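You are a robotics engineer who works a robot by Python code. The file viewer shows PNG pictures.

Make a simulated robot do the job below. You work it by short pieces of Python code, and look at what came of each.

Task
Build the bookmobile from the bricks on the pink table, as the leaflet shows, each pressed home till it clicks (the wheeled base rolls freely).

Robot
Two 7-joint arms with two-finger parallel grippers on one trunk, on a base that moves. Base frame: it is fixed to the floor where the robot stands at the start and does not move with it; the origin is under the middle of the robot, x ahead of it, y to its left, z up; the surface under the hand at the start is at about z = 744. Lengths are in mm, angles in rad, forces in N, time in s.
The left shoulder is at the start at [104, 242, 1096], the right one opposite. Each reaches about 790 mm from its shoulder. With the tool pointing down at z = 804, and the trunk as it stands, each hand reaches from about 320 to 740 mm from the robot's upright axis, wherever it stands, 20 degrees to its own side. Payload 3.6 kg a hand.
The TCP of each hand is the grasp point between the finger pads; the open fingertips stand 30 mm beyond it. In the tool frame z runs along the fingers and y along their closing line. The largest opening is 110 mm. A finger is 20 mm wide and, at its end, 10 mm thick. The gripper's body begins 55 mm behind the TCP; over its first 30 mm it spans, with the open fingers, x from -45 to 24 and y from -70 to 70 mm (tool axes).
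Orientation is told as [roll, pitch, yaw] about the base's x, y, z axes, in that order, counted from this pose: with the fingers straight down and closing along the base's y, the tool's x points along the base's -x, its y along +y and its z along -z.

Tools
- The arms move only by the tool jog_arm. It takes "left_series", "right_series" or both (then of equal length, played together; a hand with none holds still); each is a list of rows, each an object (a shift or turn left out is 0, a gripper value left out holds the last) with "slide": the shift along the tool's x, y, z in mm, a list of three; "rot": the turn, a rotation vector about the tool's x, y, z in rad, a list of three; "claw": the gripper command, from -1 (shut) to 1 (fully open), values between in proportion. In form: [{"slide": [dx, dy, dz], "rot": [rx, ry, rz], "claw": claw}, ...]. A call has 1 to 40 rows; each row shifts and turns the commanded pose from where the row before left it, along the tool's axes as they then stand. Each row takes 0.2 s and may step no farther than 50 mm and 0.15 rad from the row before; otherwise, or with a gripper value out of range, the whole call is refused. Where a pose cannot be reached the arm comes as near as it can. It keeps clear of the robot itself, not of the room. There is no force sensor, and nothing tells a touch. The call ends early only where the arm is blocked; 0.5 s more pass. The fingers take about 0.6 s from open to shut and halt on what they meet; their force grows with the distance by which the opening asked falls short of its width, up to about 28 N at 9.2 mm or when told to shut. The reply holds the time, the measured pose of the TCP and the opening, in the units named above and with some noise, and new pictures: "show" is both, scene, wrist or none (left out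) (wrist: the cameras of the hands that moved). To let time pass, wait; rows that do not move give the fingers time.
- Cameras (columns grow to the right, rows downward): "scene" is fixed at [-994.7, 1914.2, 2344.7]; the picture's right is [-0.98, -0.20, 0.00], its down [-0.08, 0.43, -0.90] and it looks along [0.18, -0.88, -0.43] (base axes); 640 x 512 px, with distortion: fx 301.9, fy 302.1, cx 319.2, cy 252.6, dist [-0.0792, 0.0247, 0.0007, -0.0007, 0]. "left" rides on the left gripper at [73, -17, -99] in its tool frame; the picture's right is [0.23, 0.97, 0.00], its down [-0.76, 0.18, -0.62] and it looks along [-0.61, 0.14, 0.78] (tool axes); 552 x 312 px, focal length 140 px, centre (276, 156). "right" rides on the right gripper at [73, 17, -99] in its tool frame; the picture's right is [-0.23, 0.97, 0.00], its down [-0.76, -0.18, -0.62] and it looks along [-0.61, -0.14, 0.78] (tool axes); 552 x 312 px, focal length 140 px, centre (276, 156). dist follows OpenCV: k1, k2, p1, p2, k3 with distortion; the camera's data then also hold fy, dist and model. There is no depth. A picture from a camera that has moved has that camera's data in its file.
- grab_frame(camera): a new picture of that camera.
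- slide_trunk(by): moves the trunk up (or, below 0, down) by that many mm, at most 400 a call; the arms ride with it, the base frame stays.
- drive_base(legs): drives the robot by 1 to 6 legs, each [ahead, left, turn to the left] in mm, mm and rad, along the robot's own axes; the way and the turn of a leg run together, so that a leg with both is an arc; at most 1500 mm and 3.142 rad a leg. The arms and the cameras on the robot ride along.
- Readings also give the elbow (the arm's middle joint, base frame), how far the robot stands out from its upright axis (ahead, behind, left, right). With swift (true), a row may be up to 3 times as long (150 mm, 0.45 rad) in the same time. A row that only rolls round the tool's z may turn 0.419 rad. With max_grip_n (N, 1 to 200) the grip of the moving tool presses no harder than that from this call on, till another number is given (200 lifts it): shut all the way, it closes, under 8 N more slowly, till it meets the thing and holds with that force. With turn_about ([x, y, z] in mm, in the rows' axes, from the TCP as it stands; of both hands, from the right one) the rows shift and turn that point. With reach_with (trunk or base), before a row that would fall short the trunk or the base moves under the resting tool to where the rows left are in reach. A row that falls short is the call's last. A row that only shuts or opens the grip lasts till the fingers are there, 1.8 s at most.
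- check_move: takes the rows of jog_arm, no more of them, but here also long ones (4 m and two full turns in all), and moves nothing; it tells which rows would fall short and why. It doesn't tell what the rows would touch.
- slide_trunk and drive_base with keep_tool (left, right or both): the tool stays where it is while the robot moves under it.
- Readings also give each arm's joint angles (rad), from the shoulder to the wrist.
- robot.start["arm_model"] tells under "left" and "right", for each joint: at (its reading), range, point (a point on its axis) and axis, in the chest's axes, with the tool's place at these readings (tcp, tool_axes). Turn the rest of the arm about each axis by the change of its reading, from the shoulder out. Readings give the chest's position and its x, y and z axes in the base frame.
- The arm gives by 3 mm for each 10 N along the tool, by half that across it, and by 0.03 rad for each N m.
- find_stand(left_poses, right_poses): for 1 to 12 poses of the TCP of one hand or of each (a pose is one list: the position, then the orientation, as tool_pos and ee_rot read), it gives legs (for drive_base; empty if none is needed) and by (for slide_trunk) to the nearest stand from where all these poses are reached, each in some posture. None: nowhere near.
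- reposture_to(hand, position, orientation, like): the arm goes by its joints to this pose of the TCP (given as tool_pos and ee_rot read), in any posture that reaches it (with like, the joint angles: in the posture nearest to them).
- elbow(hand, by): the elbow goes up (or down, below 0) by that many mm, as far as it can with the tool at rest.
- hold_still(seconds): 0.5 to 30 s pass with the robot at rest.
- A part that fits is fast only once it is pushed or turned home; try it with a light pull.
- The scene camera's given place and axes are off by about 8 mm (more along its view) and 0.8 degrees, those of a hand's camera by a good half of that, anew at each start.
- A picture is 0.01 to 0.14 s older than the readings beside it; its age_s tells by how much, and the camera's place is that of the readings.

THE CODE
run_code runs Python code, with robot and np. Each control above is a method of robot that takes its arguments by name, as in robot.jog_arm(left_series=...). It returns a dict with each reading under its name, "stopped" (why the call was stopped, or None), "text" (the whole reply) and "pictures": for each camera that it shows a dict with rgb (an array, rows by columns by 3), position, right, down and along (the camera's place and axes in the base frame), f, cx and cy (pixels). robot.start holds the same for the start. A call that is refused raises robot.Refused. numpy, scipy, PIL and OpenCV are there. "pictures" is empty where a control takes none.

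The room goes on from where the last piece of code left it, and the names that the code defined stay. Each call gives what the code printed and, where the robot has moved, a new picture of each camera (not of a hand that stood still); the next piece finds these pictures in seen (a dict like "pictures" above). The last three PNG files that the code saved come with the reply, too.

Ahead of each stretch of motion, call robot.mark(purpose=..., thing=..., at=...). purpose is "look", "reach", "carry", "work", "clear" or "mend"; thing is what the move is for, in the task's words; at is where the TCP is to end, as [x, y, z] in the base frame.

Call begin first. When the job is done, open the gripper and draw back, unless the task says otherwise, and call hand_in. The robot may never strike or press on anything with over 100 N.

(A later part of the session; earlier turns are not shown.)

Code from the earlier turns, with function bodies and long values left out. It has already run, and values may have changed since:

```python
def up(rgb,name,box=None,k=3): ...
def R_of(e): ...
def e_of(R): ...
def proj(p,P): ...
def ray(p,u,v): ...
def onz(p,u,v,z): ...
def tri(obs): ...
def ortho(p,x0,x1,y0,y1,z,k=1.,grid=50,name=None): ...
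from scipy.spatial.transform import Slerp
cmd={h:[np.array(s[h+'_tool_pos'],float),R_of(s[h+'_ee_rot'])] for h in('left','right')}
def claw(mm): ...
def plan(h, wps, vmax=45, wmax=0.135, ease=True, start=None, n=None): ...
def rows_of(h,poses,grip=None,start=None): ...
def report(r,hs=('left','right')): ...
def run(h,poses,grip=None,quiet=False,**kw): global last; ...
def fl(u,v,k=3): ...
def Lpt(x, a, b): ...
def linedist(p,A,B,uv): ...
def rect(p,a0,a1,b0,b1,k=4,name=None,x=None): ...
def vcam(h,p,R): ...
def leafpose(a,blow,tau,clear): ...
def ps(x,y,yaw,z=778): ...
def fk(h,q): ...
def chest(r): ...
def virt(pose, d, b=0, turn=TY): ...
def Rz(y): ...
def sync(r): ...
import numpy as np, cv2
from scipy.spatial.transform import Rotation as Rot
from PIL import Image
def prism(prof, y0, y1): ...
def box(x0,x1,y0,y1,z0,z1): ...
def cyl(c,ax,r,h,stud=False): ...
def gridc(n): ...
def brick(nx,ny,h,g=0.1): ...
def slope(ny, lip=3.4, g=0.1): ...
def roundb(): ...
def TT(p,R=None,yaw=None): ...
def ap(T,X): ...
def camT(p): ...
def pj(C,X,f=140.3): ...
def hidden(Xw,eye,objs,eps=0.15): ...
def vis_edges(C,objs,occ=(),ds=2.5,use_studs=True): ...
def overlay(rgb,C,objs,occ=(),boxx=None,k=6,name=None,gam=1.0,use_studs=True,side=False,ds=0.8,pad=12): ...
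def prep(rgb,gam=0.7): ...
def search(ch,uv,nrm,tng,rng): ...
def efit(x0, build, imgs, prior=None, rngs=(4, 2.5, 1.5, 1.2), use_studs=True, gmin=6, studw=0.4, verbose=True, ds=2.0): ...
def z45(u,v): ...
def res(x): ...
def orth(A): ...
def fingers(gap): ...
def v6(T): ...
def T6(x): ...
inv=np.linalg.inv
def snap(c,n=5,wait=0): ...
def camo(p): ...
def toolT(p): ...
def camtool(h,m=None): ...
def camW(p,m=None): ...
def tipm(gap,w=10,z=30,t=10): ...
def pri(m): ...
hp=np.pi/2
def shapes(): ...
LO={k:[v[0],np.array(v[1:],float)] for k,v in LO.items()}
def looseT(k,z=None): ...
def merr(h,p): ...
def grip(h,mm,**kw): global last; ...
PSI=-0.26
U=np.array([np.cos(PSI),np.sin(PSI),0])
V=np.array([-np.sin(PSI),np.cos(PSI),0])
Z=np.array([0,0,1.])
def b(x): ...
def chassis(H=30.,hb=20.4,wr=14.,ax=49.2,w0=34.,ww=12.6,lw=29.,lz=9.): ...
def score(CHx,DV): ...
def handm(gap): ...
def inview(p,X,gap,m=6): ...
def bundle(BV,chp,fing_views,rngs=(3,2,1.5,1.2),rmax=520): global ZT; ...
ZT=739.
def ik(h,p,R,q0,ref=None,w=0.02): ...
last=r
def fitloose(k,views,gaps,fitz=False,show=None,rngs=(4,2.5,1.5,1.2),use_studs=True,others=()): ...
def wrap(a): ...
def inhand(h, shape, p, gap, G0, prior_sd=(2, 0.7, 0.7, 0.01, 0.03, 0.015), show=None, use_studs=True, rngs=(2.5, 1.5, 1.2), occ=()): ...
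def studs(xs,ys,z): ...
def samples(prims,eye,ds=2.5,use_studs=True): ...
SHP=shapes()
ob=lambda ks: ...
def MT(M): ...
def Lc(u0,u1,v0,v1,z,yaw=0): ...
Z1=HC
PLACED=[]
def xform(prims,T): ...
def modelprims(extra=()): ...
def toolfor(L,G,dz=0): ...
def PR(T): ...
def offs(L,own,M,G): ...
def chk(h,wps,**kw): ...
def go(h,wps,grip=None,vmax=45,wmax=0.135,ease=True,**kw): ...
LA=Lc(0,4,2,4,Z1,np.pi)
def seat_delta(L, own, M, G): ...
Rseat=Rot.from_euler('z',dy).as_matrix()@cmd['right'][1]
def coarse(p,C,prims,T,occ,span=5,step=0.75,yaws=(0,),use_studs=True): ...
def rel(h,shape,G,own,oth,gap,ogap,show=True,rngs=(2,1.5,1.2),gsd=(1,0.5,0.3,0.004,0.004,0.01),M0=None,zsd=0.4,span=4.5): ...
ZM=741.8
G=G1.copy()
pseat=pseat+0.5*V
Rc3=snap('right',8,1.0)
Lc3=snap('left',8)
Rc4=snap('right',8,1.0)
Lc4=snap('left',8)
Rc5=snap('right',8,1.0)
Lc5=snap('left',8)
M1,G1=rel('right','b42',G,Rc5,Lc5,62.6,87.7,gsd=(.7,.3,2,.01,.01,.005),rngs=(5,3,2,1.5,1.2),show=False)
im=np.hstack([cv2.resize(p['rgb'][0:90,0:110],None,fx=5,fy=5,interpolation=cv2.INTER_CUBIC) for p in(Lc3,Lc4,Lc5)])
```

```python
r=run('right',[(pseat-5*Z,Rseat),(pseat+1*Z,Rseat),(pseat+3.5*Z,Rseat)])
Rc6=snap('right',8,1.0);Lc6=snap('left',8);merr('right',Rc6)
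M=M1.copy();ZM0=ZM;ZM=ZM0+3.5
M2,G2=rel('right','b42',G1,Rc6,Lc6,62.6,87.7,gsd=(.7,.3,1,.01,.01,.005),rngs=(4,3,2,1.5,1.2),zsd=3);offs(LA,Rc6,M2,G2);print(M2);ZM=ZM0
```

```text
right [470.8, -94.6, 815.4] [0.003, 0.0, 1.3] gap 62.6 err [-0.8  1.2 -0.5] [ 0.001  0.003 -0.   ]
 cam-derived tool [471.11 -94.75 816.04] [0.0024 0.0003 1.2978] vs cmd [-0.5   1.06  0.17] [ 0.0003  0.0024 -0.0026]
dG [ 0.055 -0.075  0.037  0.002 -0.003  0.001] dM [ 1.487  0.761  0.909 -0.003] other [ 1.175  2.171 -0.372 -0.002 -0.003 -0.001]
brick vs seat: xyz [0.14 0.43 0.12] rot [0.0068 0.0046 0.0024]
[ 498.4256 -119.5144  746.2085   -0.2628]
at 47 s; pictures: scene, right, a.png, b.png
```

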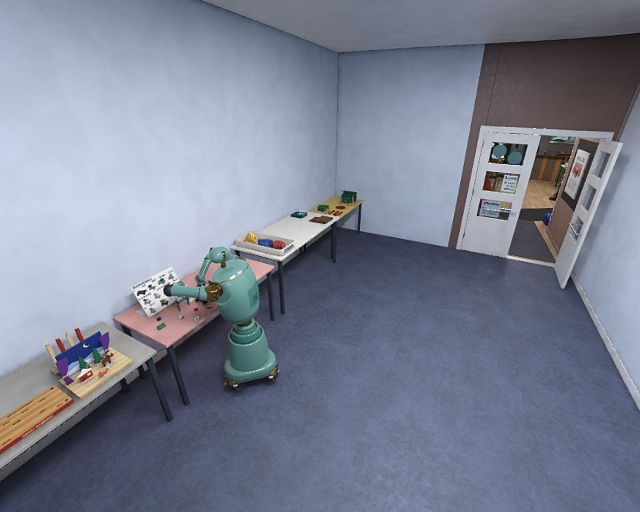

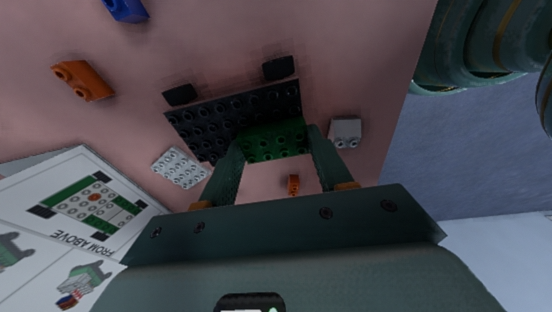

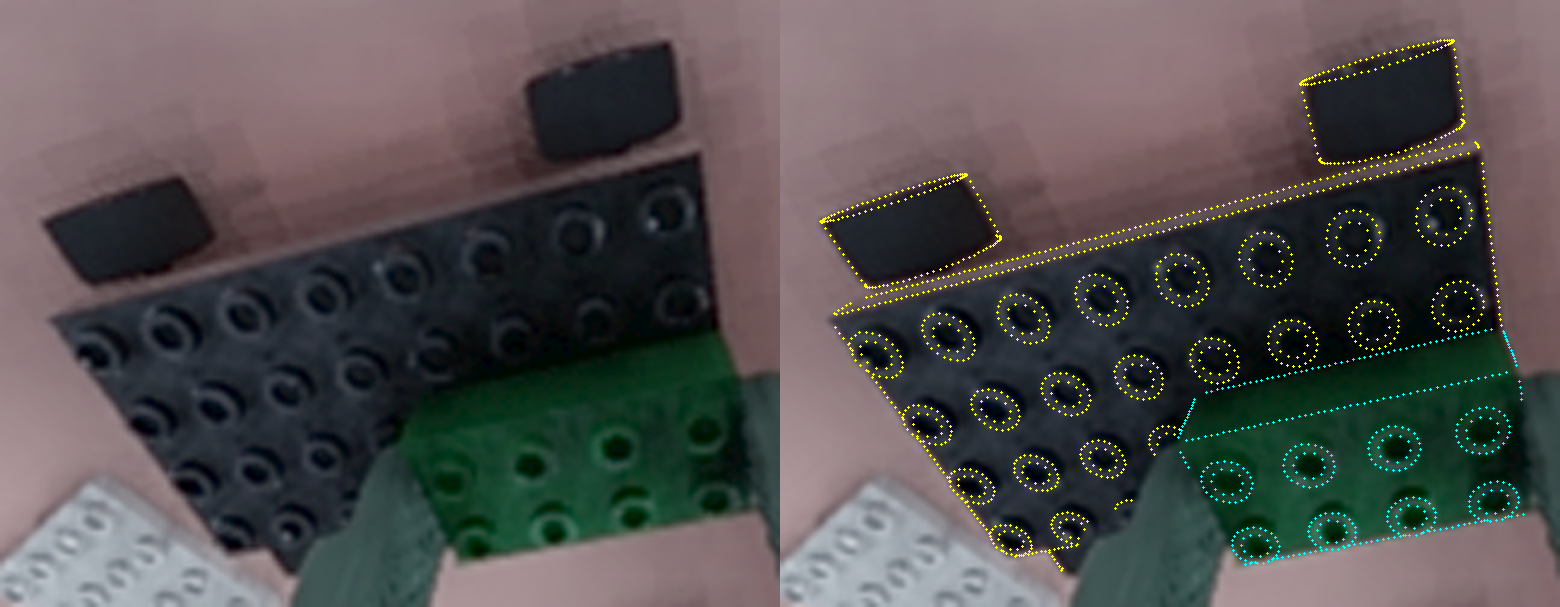

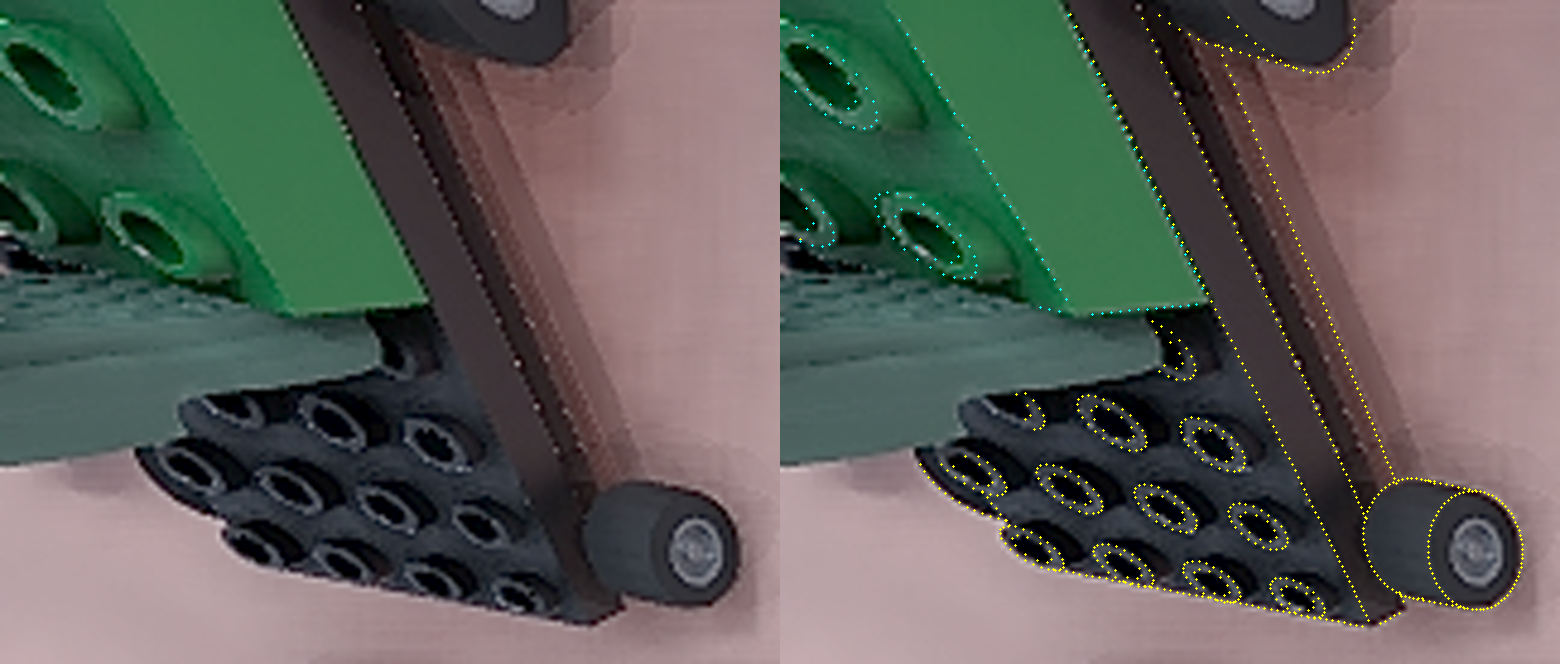

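```python
PLACED.append(('A','b42',Lc(0,4,2,4,Z1)));MP=modelprims();M=M2.copy();M[2]=ZM
del LO['ga']
def gpose(k,yaw_off,tip,xoff=0.):
    # tool pose for a grasp: yaw_off from the brick's own x axis, fingertips 'tip' above the table, TCP 'xoff' along the tool's x (toward the camera)
    v=LO[k][1];R=Rz(v[2]+yaw_off);return np.r_[v[:2],ZT+30+tip]+xoff*R[:,0],R
def travel(pa,Ra,pb,Rb,za,zb=None,f=0.12):
    # rounded arch from pa up to height za, across, and down to pb
    zb=za if zb is None else zb
    sl=Slerp([0,1],Rot.from_matrix([Ra,Rb]));D=np.linalg.norm((pb-pa)[:2]);f=min(f,18/max(D,1))
    def P(t,z): return (np.r_[pa[:2]*(1-t)+pb[:2]*t,z],sl(t).as_matrix())
    return [P(0,max(za-12,pa[2])),P(f,za),P(1-f,zb),P(1,max(zb-12,pb[2])),P(1,pb[2])]
def leave(h,pdown,Rd,open_mm,wps,grip2=None,vmax=40,wmax=0.14,mark2=None):
    # set the model down, open, then go on
    poses=[(pdown,Rd)]*3;g={1:open_mm}
    more=plan(h,wps,vmax,wmax,start=(pdown,Rd))
    if grip2 is not None:
        i=next((i for i,(p,R) in enumerate(more) if np.linalg.norm((p-pdown)[:2])>25),len(more)-1);g[3+i]=grip2
    poses+=more
    t=robot.check_move(**{h+'_series':rows_of(h,poses)})['text'];assert 'every row is in reach' in t,t
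    if mark2 is None: return run(h,poses,g)
    run(h,poses[:3],{1:open_mm},quiet=True);robot.mark(**mark2)
    return run(h,poses[3:],{k-3:v for k,v in g.items() if k>=3})
print(LO['gb'])
pg,Rg=gpose('gb',-hp,7.5)
pd=pseat-1.2*Z
robot.mark(purpose='clear',thing='green 2x4 brick',at=pd.tolist())
wps=travel(pd,Rseat,pg+22*Z,Rg,pd[2]+36,pg[2]+45)
r=leave('right',pd,Rseat,78,wps,grip2=82,mark2=dict(purpose='reach',thing='second green 2x4 brick',at=pg.tolist()))
Rd=snap('right',8,1.0);Ld=snap('left',8);merr('right',Rd)
fitloose('gb',[Rd],[82],show='a.png')
def fitmodel(p,gap,M0=None,show=None,span=6,zsd=0.4):
    M0=(M if M0 is None else M0).copy();M0[2]=ZM;C=camW(p);oc=[(handm(gap),toolT(p))]
    x0=np.zeros(4);x0[:2]=coarse(p,C,MP,MT(M0),oc,span)[:2]
    x=efit(x0,lambda x:[(C,[(MP,MT(M0+x))],oc)],[p['rgb']],prior=lambda x:x/[5,5,zsd,0.05],rngs=(3,2,1.5,1.2),verbose=False,studw=0.6)
    if show: overlay(p['rgb'],C,[(MP,MT(M0+x))],oc,k=None,name=show,gam=0.6,side=True,pad=8,ds=1.2)
    print('model',(M0+x).round(3));return M0+x
fitmodel(Ld,87.7,show='b.png');
```

```text
['b42', array([ 690.4693, -406.272 ,    1.3444])]
right [689.6, -405.1, 797.3] [-0.002, 0.005, -0.222] gap 81.4 err [-0.9  1.2 -4.3] [-0.001  0.005  0.004]
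 cam-derived tool [ 691.51 -406.4   799.5 ] [-0.0026  0.0033 -0.2215] vs cmd [ 1.04 -0.12 -2.06] [-0.0018  0.0038  0.0049]
fit [690.644, -407.047, 1.34, 742.06] 
 sd [0.122, 0.172, 0.006, 0.01] 
 n,med [(303, 0.32)]
model [ 496.481 -122.721  742.092   -0.256]
at 51 s; pictures: scene, right, a.png, b.png
```

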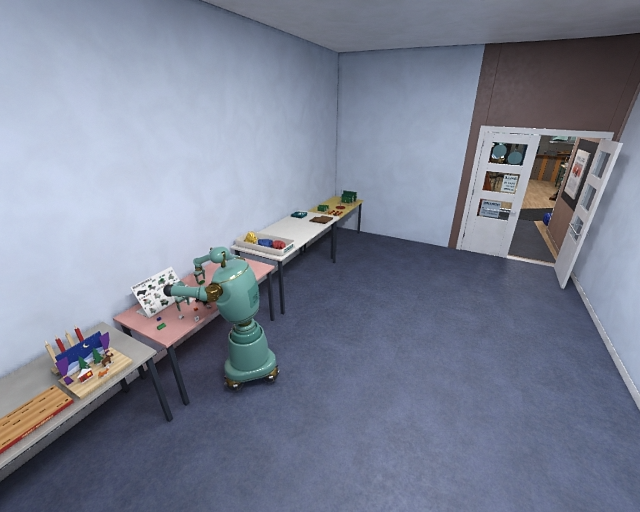

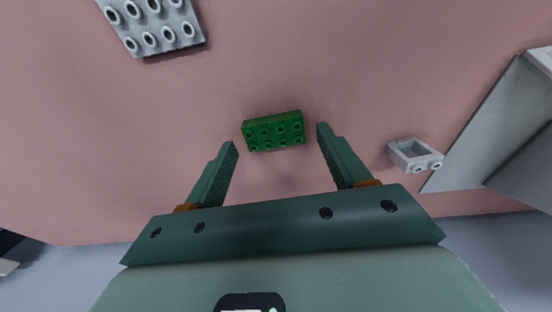

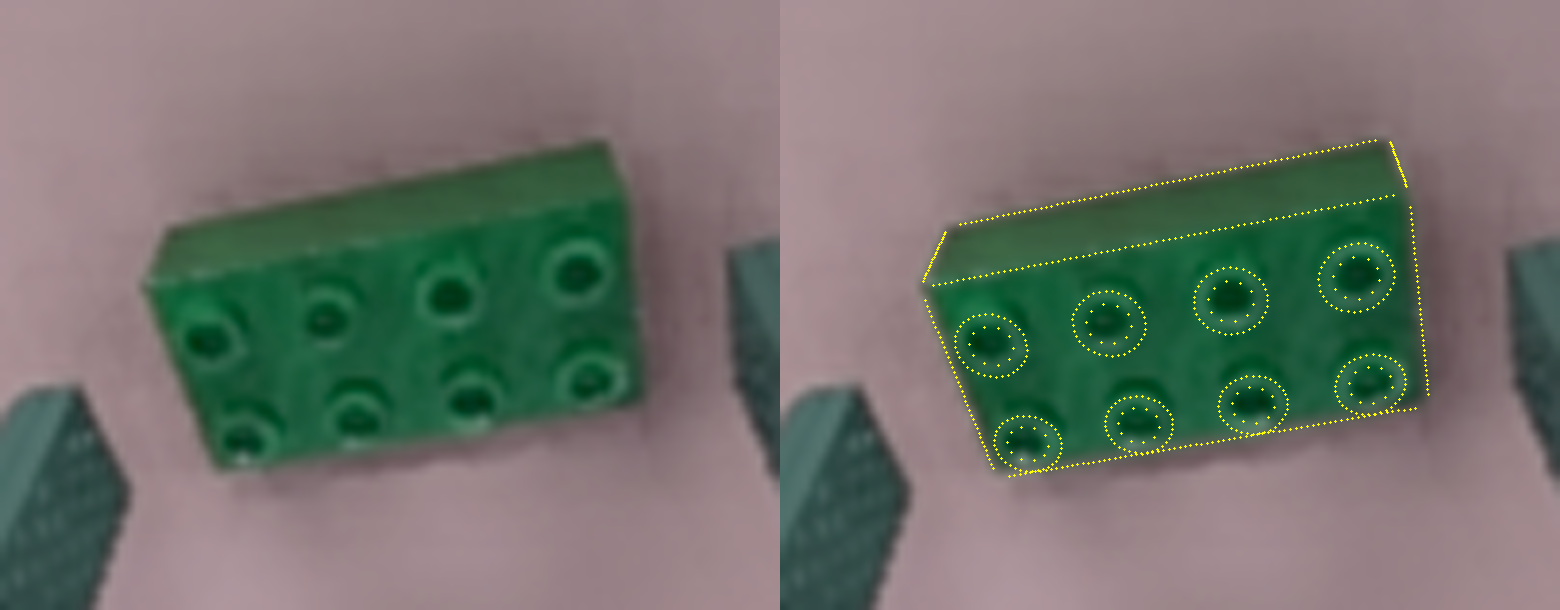

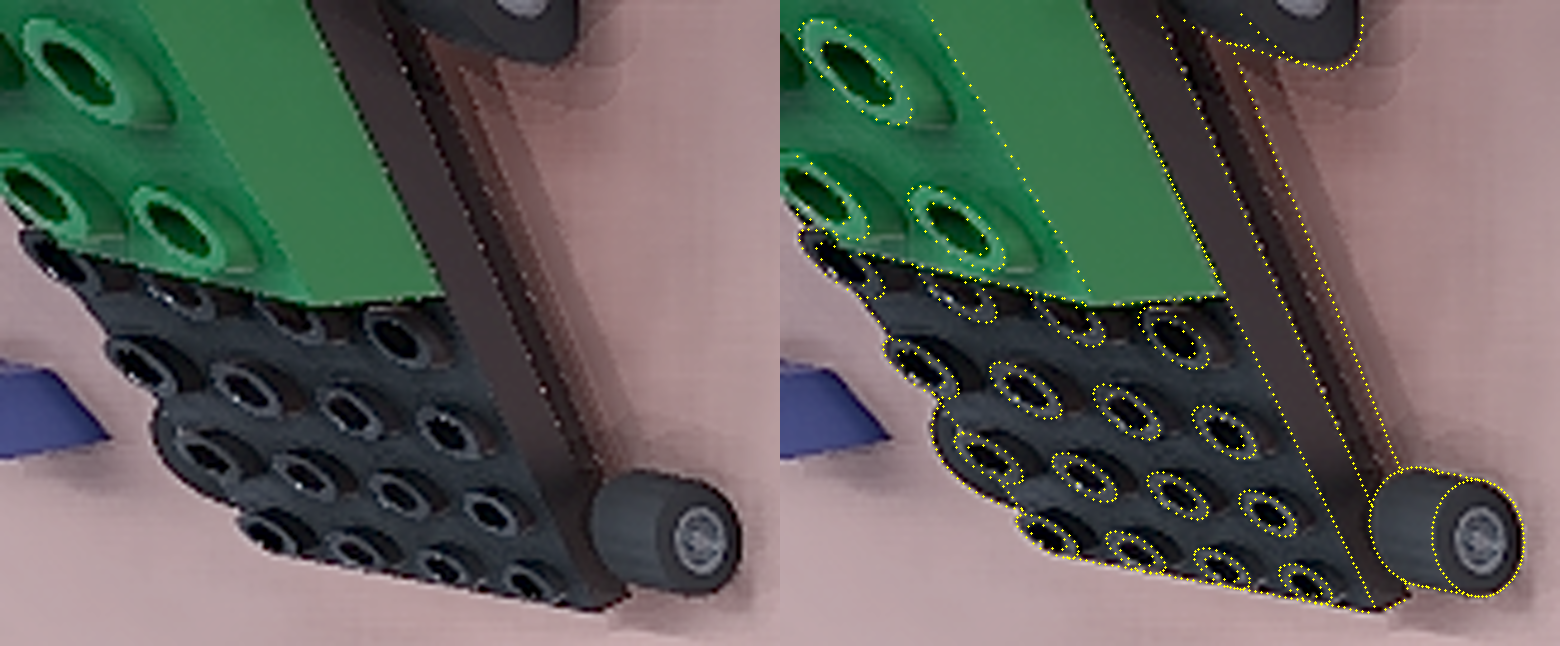

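```python
def pick(h,k,look,yaw_off,tip,xoff=0.,gsd=(1.5,0.7,0.3,0.004,0.004,0.015),show='a.png',dzc=0.):
    pg,Rg=gpose(k,yaw_off,tip,xoff)
    e=toolT(look)[:3,3]-cmd[h][0];pg[:2]-=0.75*e[:2];pg[2]+=dzc
    poses=plan(h,[(pg,Rg)],vmax=16)+[(pg,Rg)]
    run(h,poses,quiet=True);r=grip(h,0)
    p=snap(h,8,0.8);merr(h,p);T=toolT(p)
    G0=inv(T)@looseT(k);gap=r[h+'_finger_gap']
    # the pads centre and square the brick
    G0[1,3]=GY[h];G0[0,3]=-xoff*0.5+0.5*G0[0,3]
    a=np.arctan2(G0[1,0],G0[0,0]);G0[:3,:3]=Rot.from_euler('z',(np.round(a/hp)*hp-a)).as_matrix()@G0[:3,:3]
    G=inhand(h,LO[k][0],p,gap,G0,prior_sd=gsd,show=show);print('in hand',G[:3,3].round(2))
    return G,gap,p
GY={'right':-0.4,'left':0.}
def seatpose(L,G,yaw_want,sym=np.pi):
    # choose among the brick's equal seats the one whose tool heading is nearest to yaw_want
    best=None
    for a in np.arange(0,2*np.pi-1e-6,sym):
        L2=L@TT([0,0,0],yaw=a);T=toolfor(L2,G);y=e_of(T[:3,:3])[2]
        if best is None or abs(wrap(y-yaw_want))<best[0]: best=(abs(wrap(y-yaw_want)),L2,T[:3,3].copy(),y)
    assert best[0]<0.3,best
    return best[1],best[2],Rz(best[3])
robot.mark(purpose='reach',thing='second green 2x4 brick',at=gpose('gb',-hp,7.5)[0].tolist())
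G,gap,Rg_=pick('right','gb',Rd,-hp,7.5,show='c.png')
LB,ps0,Rs=seatpose(Lc(0,4,0,2,Z1),G,PSI+hp)
ph=ps0+9*Z-2.5*V
robot.mark(purpose='carry',thing='second green 2x4 brick',at=ph.tolist())
r=go('right',travel(*cmd['right'],ph,Rs,ph[2]+12,ph[2]+22),vmax=38,wmax=0.14)
Rc=snap('right',8,1.0);Lo=snap('left',8);merr('right',Rc)
M,G=rel('right','b42',G,Rc,Lo,gap,87.7);offs(LB,Rc,M,G);
```

```text
right [689.4, -406.1, 777.4] [0.002, 0.001, -0.232] gap 62.8 err [-0.5  0.9 -2.2] [ 0.002  0.001 -0.001]
 cam-derived tool [ 689.19 -407.1   778.49] [ 0.001  -0.0001 -0.2315] vs cmd [-0.68 -0.15 -1.07] [ 0.001  -0.0004 -0.0008]
fit [-0.117, -0.229, 0.161, 0.0, 0.001, -0.003] 
 sd [0.175, 0.202, 0.26, 0.004, 0.004, 0.006] 
 n,med [(267, 0.3)]
in hand [-0.81 -0.63 36.59]
right [460.8, -128.9, 820.2] [0.002, 0.001, 1.303] gap 62.8 err [-1.1  0.8  0.8] [-0.     0.002 -0.002]
 cam-derived tool [ 461.75 -130.37  820.43] [0.0027 0.0004 1.3029] vs cmd [-0.19 -0.63  1.03] [ 0.0003  0.0027 -0.0018]
dG [ 0.283 -0.013 -0.1    0.001  0.     0.   ] dM [-0.685 -0.728  0.384  0.003] other [ 1.387  1.769 -0.44  -0.001 -0.003 -0.001]
brick vs seat: xyz [-0.38  2.53  9.75] rot [ 0.002  -0.0005 -0.0052]
at 56 s; pictures: scene, right, c.png, a.png, b.png
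```

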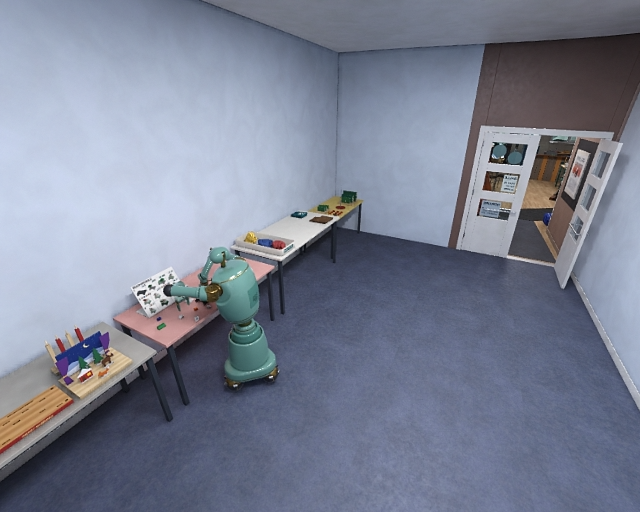

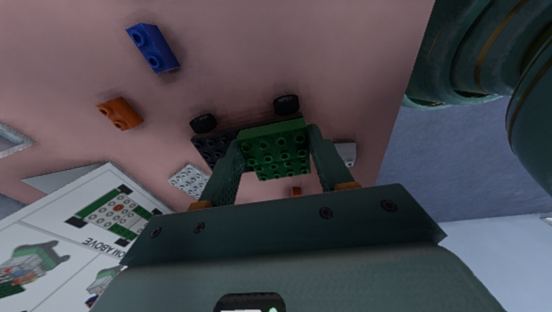

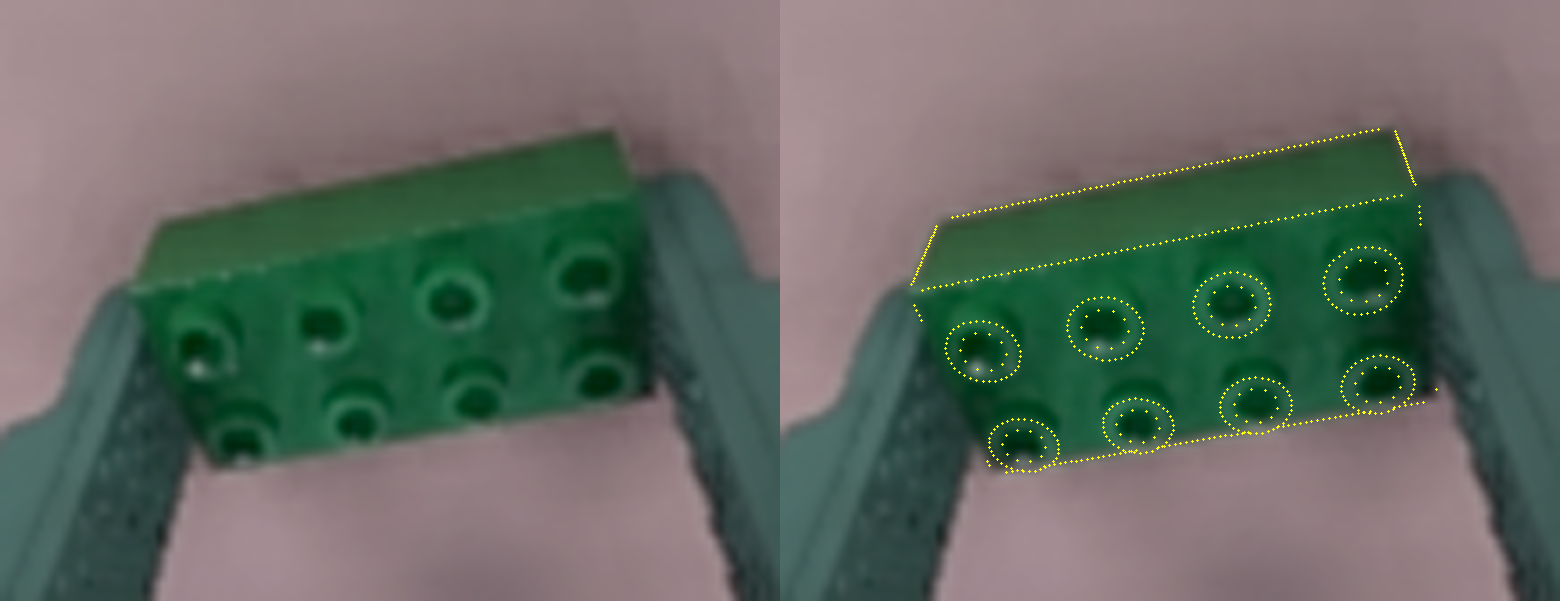

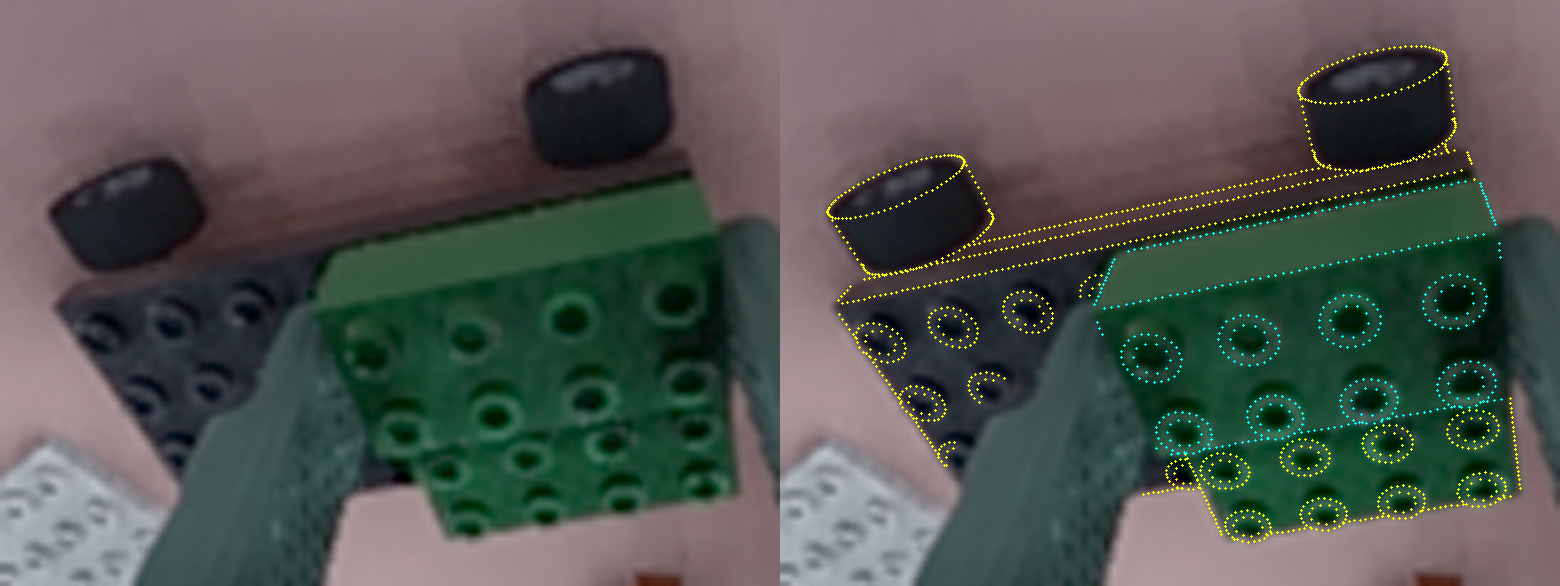

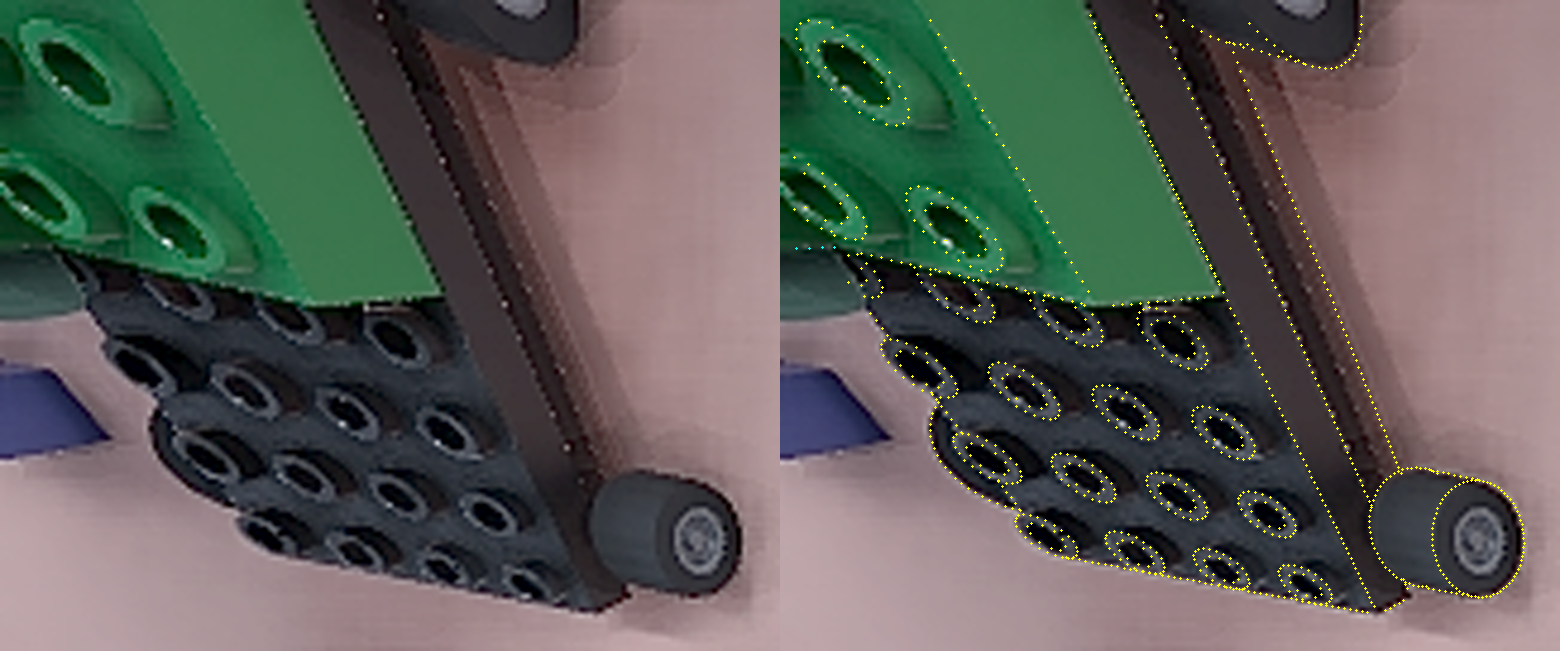

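```python
OTH={'left':'right','right':'left'}
def measure(h,shape,L,G,gap,use_other=True,lift=0,**kw):
    global ZM
    own=snap(h,8,1.0);oth=snap(OTH[h],8) if use_other else None;d,w=merr(h,own)
    Z0=ZM;ZM=Z0+lift
    try: M1,G1=rel(h,shape,G,own,oth,gap,last[OTH[h]+'_finger_gap'],**kw)
    finally: ZM=Z0
    v=offs(L,own,M1,G1);return dict(own=own,oth=oth,M=M1,G=G1,v=v,force=d[2]/0.3)
def insert(h,shape,L,G,gap,own,M_,bias=np.zeros(3),first=-2,deep=-11,use_other=True,thing='',dyaw=True,entry=3.9):
    global M,pseat,Rseat
    d,dy=seat_delta(L,own,M_,G);dy=dy if dyaw else 0
    pseat=cmd[h][0]+d+bias;Rseat=Rot.from_euler('z',dy).as_matrix()@cmd[h][1];z0=-d[2]
    robot.mark(purpose='work',thing=thing,at=pseat.tolist())
    zs=[max(min(z0-1.5,8),6.5),6,3.5,1]+([first] if first<1 else [])
    run(h,[(pseat+z*Z,Rseat) for z in zs],quiet=True)
    M=M_.copy()
    m=measure(h,shape,L,G,gap,use_other,gsd=(.7,.3,1,.008,.01,.005),rngs=(3,2,1.5,1.2),show=True)
    print('force',round(m['force'],1));M=m['M']
    if m['v'][2]>entry or np.abs(m['v'][:2]).max()>1.2: print('NOT ENTERED');return m
    zs=np.linspace(first,deep,int(np.ceil((first-deep)/3))+1)[1:]
    run(h,[(pseat+z*Z,Rseat) for z in zs],quiet=True)
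    m=measure(h,shape,L,m['G'],gap,use_other,gsd=(.7,.3,1,.008,.01,.005),rngs=(3,2,1.5,1.2),show=True)
    print('force',round(m['force'],1));M=m['M'];return m
m=insert('right','b42',LB,G,gap,Rc,M,bias=-0.1*V,thing='second green 2x4 brick')
```

```text
cam-derived tool [ 460.93 -127.51  812.36] [-0.0002  0.002   1.3113] vs cmd [-1.27 -0.21  4.71] [-0.002   0.0003  0.0015]
dG [ 0.106  0.05  -0.276  0.002 -0.     0.   ] dM [-1.135 -0.118 -0.316  0.006] other [-0.633  2.396 -0.772 -0.001 -0.003 -0.001]
brick vs seat: xyz [ 0.12 -0.48  2.65] rot [ 0.0033  0.0042 -0.0032]
force 15.7
 cam-derived tool [ 461.99 -126.8   811.33] [-0.006  -0.0003  1.3121] vs cmd [-0.21  0.5  12.68] [-0.0012 -0.0059  0.0023]
dG [-0.059 -0.021  0.269  0.003  0.002 -0.   ] dM [ 1.617  1.156  0.839 -0.002] other [ 1.572  2.24  -0.058 -0.002 -0.003 -0.002]
brick vs seat: xyz [0.25 0.04 0.2 ] rot [ 0.0031  0.0126 -0.    ]
force 42.3
at 59 s; pictures: scene, right, a.png, b.png
```

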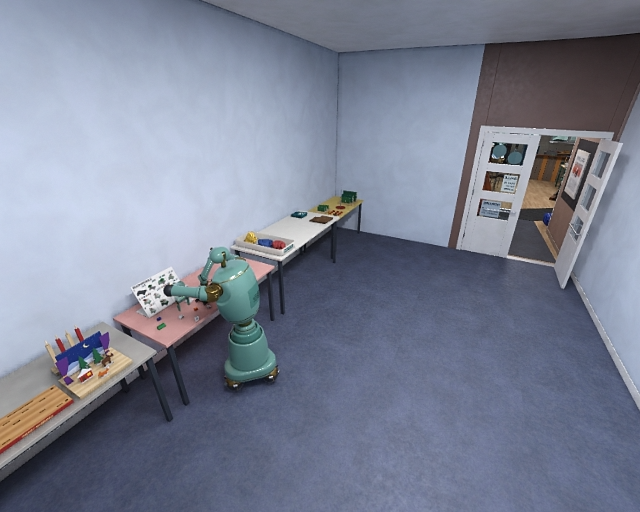

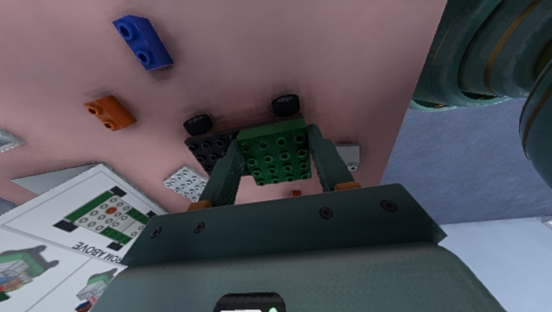

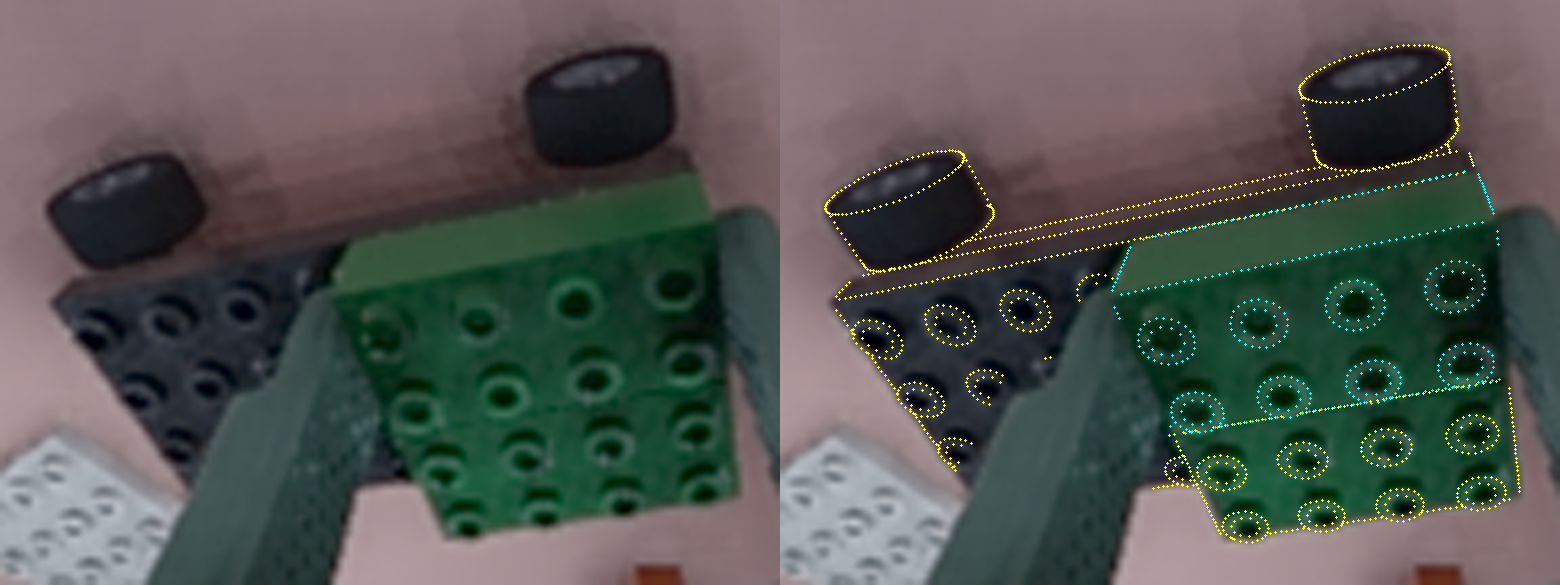

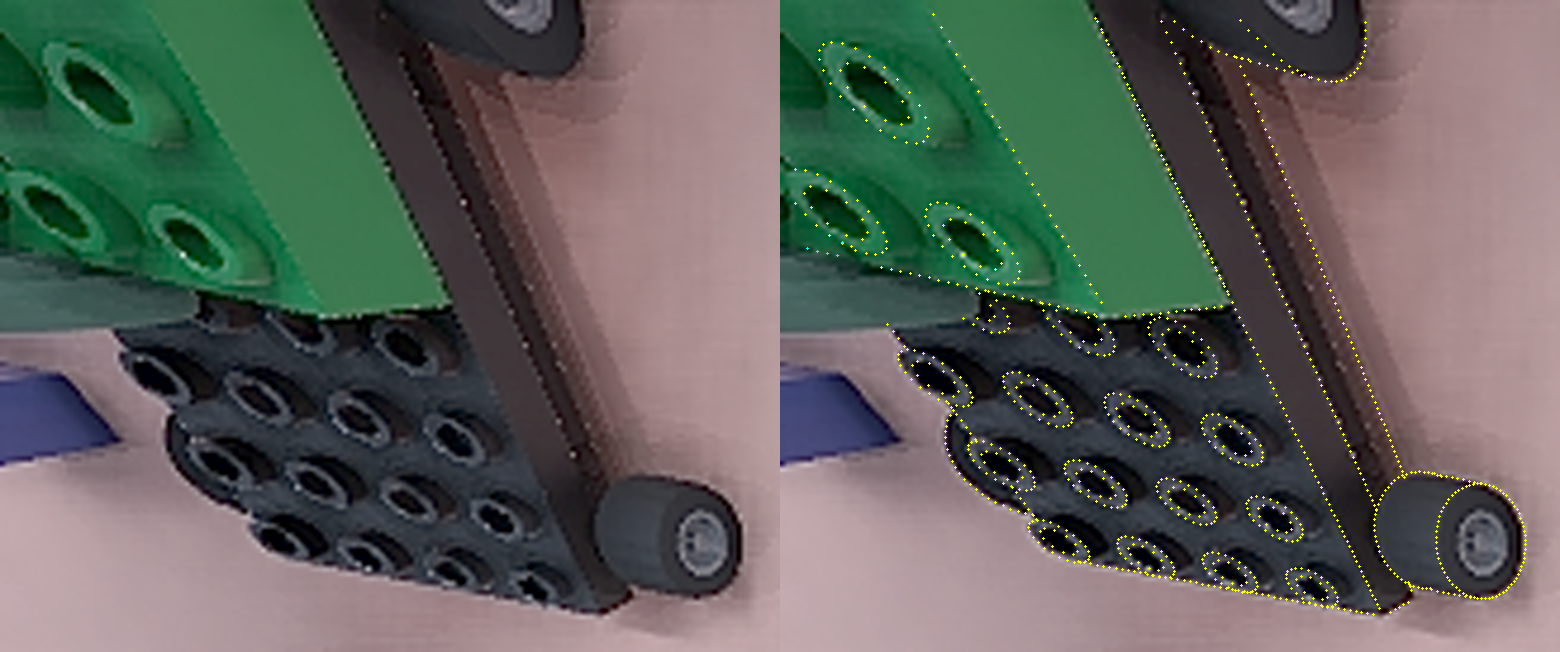

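```python
def pull(h,shape,L,m,gap,use_other=True,up_=3.5):
    z0=(cmd[h][0]-pseat)[2]
    run(h,[(pseat+z*Z,Rseat) for z in(z0*0.5,0.5,up_)],quiet=True)
    m2=measure(h,shape,L,m['G'],gap,use_other,lift=up_,gsd=(.7,.3,1,.01,.015,.005),rngs=(4,3,2,1.5,1.2),zsd=3,show=True)
    ok=m2['v'][2]<1.0 and m2['M'][2]-ZM>1.3
    print('pull: model lifted by',round(m2['M'][2]-ZM,2),'holds' if ok else 'CHECK');return m2,ok
def done(name,shape,L,m2,k):
    global MP,M
    PLACED.append((name,shape,L));MP=modelprims();M=m2['M'].copy();M[2]=ZM;LO.pop(k,None)
m2,ok=pull('right','b42',LB,m,gap)
assert ok
done('B','b42',LB,m2,'gb')
LO['gc'][0]='b24';LO['gc'][1][2]-=hp
pg,Rg=gpose('gc',0,7.5);print(pg,e_of(Rg))
pd=pseat-(m2['M'][2]-ZM-3.5+0.4)*Z
robot.mark(purpose='clear',thing='second green 2x4 brick',at=pd.tolist())
zt=pd[2]+32
wps=[(pd+20*Z,Rseat),(np.r_[455,-160,zt],Rz(1.15)),(np.array([415,-310,zt]),Rz(0.55)),(np.array([345,-420,zt-8]),Rz(0.05)),(pg+[12,6,42],Rz(-0.28)),(pg+24*Z,Rg)]
r=leave('right',pd,Rseat,78,wps,grip2=82,mark2=dict(purpose='reach',thing='third green 2x4 brick',at=pg.tolist()))
Rd=snap('right',8,1.0);merr('right',Rd)
def look(h,k,show='c.png',span=6,yaws=(-0.08,0,0.08),others=()):
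    p=snap(h,8,0.8);merr(h,p);g=last[h+'_finger_gap']
    c=coarse(p,camW(p),SHP[LO[k][0]],looseT(k),[(handm(g),toolT(p))],span,1.0,yaws);LO[k][1]=LO[k][1]+c
    fitloose(k,[p],[g],show=show,rngs=(2.5,1.5,1.2),others=others);return p
Rd=look('right','gc')
```

```text
cam-derived tool [ 461.8  -126.78  812.12] [ 0.0032 -0.0011  1.3125] vs cmd [-0.4   0.52 -1.02] [0.0018 0.0028 0.0027]
dG [-0.081 -0.017  0.145  0.002  0.002  0.   ] dM [-0.711  0.132 -1.883 -0.003] other [ 0.627  4.032 -1.691 -0.003 -0.008 -0.005]
brick vs seat: xyz [-0.02  0.01  0.07] rot [0.004  0.0055 0.0027]
pull: model lifted by 1.62 holds
[ 252.7074 -470.7947  779.5598] [ 0.     0.    -0.306]
right [251.9, -468.7, 802.8] [-0.003, 0.004, -0.302] gap 81.9 err [-0.8  2.1 -0.8] [-0.002  0.005  0.004]
 cam-derived tool [ 251.95 -469.46  803.09] [-0.0001  0.0044 -0.304 ] vs cmd [-0.76  1.34 -0.47] [0.0012 0.0042 0.002 ]
 cam-derived tool [ 251.95 -469.46  803.09] [-0.0001  0.0044 -0.304 ] vs cmd [-0.76  1.34 -0.47] [0.0012 0.0042 0.002 ]
fit [251.743, -471.079, -0.3, 742.06] 
 sd [0.134, 0.219, 0.007, 0.01] 
 n,med [(298, 0.45)]
at 64 s; pictures: scene, right, a.png, b.png, c.png
```

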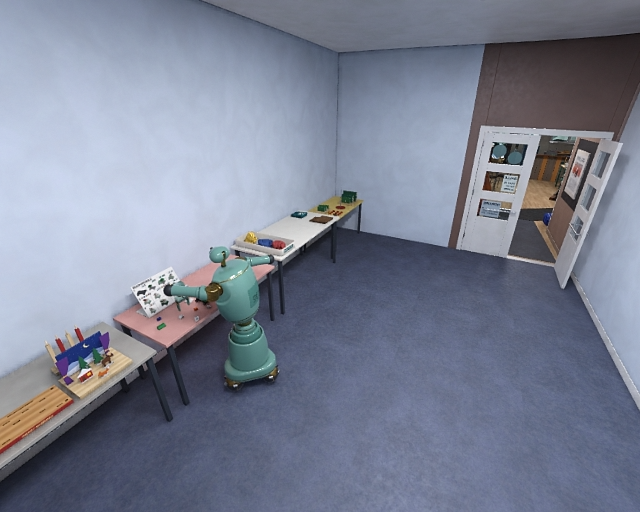

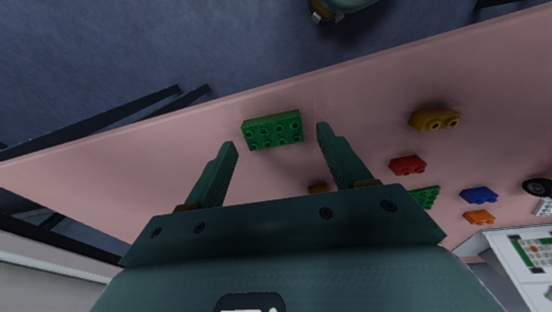

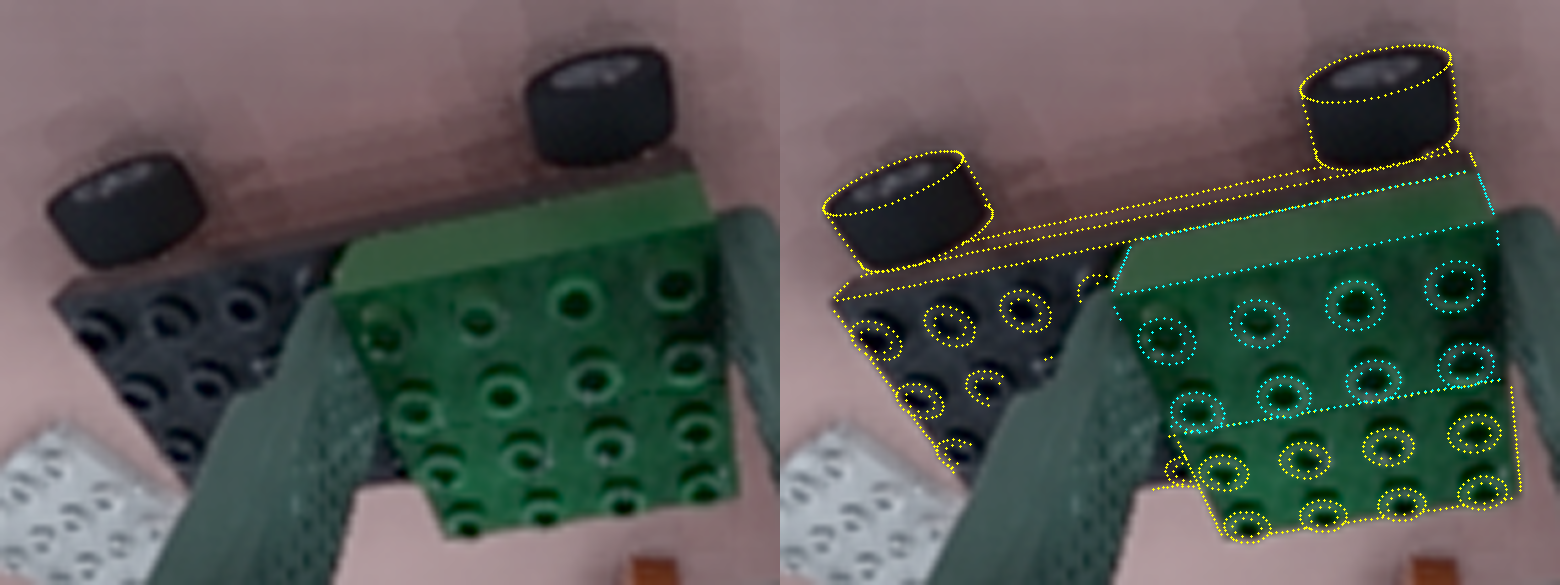

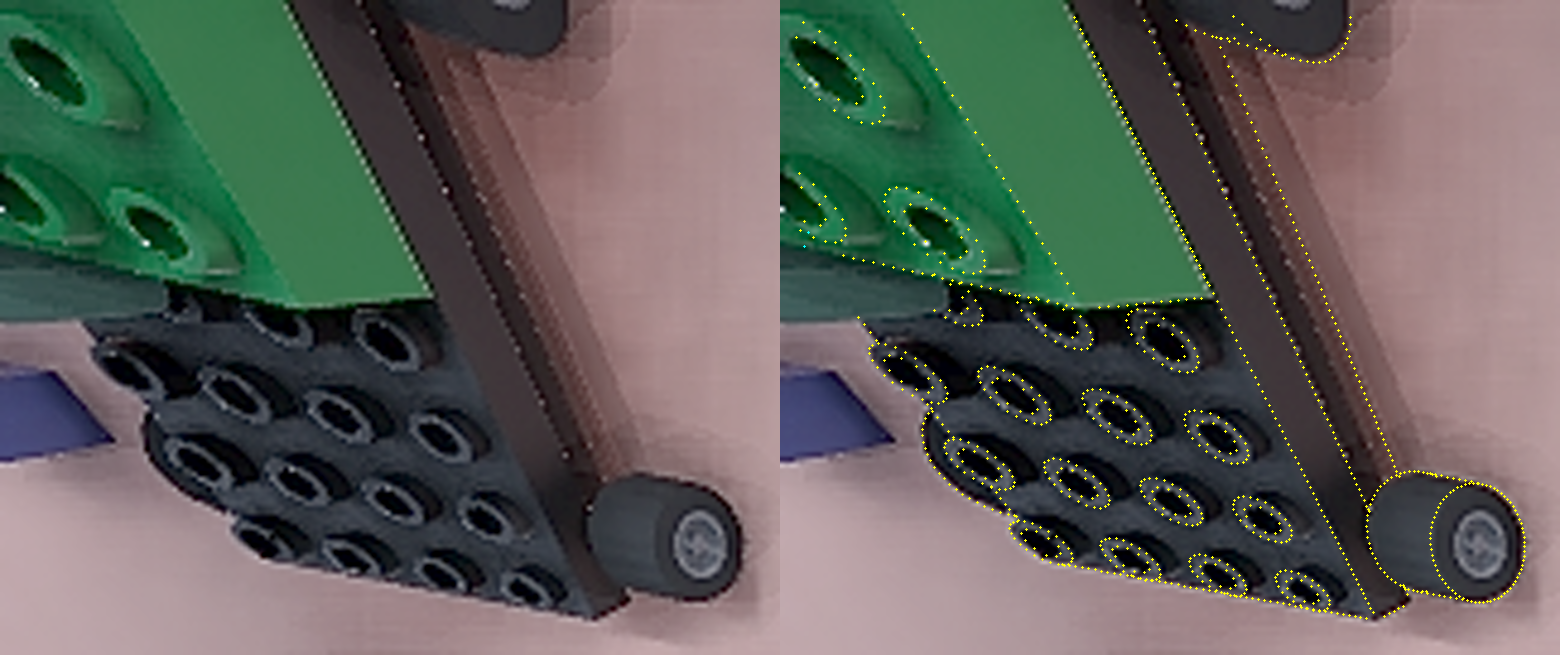

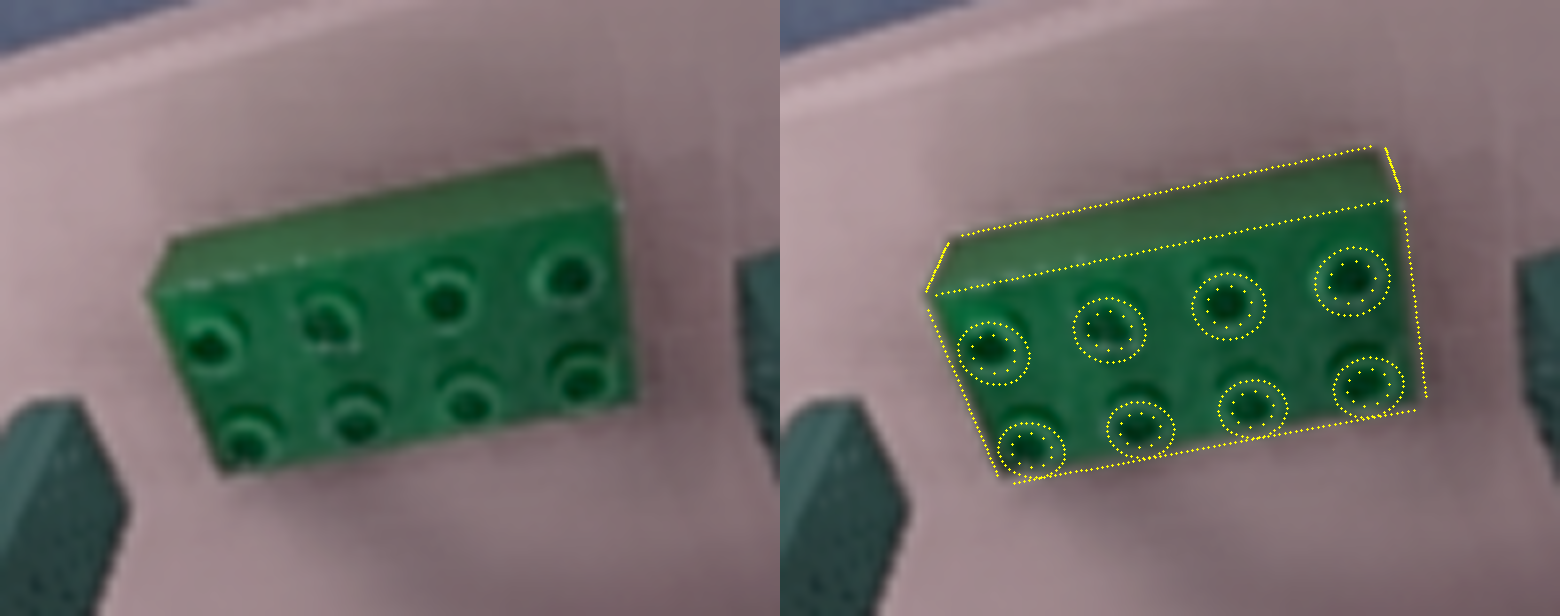

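```python
robot.mark(purpose='reach',thing='third green 2x4 brick',at=gpose('gc',0,7.5)[0].tolist())
G,gap,Rg_=pick('right','gc',Rd,0,7.5,show='c.png',gsd=(1.5,0.7,0.7,0.004,0.004,0.015))
LC,ps0,Rs=seatpose(Lc(4,6,0,4,Z1),G,PSI)
ph=ps0+9*Z+2.5*U
robot.mark(purpose='carry',thing='third green 2x4 brick',at=ph.tolist())
p0,Ra=cmd['right'];zt=ph[2]+24
wps=[(p0+28*Z,Ra),(p0+[22,10,48],Ra),(np.array([350,-420,zt]),Rs),(np.array([440,-300,zt]),Rs),(ph+24*Z-18*V,Rs),(ph+12*Z,Rs),(ph,Rs)]
r=go('right',wps,vmax=40,wmax=0.14)
m=measure('right','b24',LC,G,gap);M,G=m['M'],m['G']
```

```text
right [250.9, -471.8, 779.5] [0.002, 0.003, -0.302] gap 62.5 err [-1.4  0.3 -0.1] [ 0.003  0.002 -0.002]
 cam-derived tool [ 252.27 -471.7   780.1 ] [ 0.0011  0.0038 -0.3032] vs cmd [-0.05  0.38  0.54] [ 0.0022  0.0033 -0.0033]
fit [-1.307, -0.192, 0.786, 0.0, 0.001, -0.001] 
 sd [0.243, 0.202, 0.426, 0.004, 0.004, 0.006] 
 n,med [(282, 0.32)]
in hand [-1.03 -0.59 38.83]
right [514.0, -121.9, 820.3] [0.003, 0.004, -0.26] gap 62.5 err [-0.6  1.1 -1.3] [ 0.004  0.003 -0.   ]
 cam-derived tool [ 515.87 -122.61  820.29] [ 0.001   0.0026 -0.2595] vs cmd [ 1.22  0.44 -1.34] [0.0016 0.0023 0.0001]
dG [ 0.444 -0.038 -0.176 -0.    -0.002  0.001] dM [ 0.257 -1.828 -0.466  0.004] other [ 1.203  2.408 -1.286 -0.003  0.    -0.004]
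brick vs seat: xyz [2.44 2.32 8.3 ] rot [-0.0001 -0.0018 -0.0044]
at 69 s; pictures: scene, right, c.png, a.png, b.png
```

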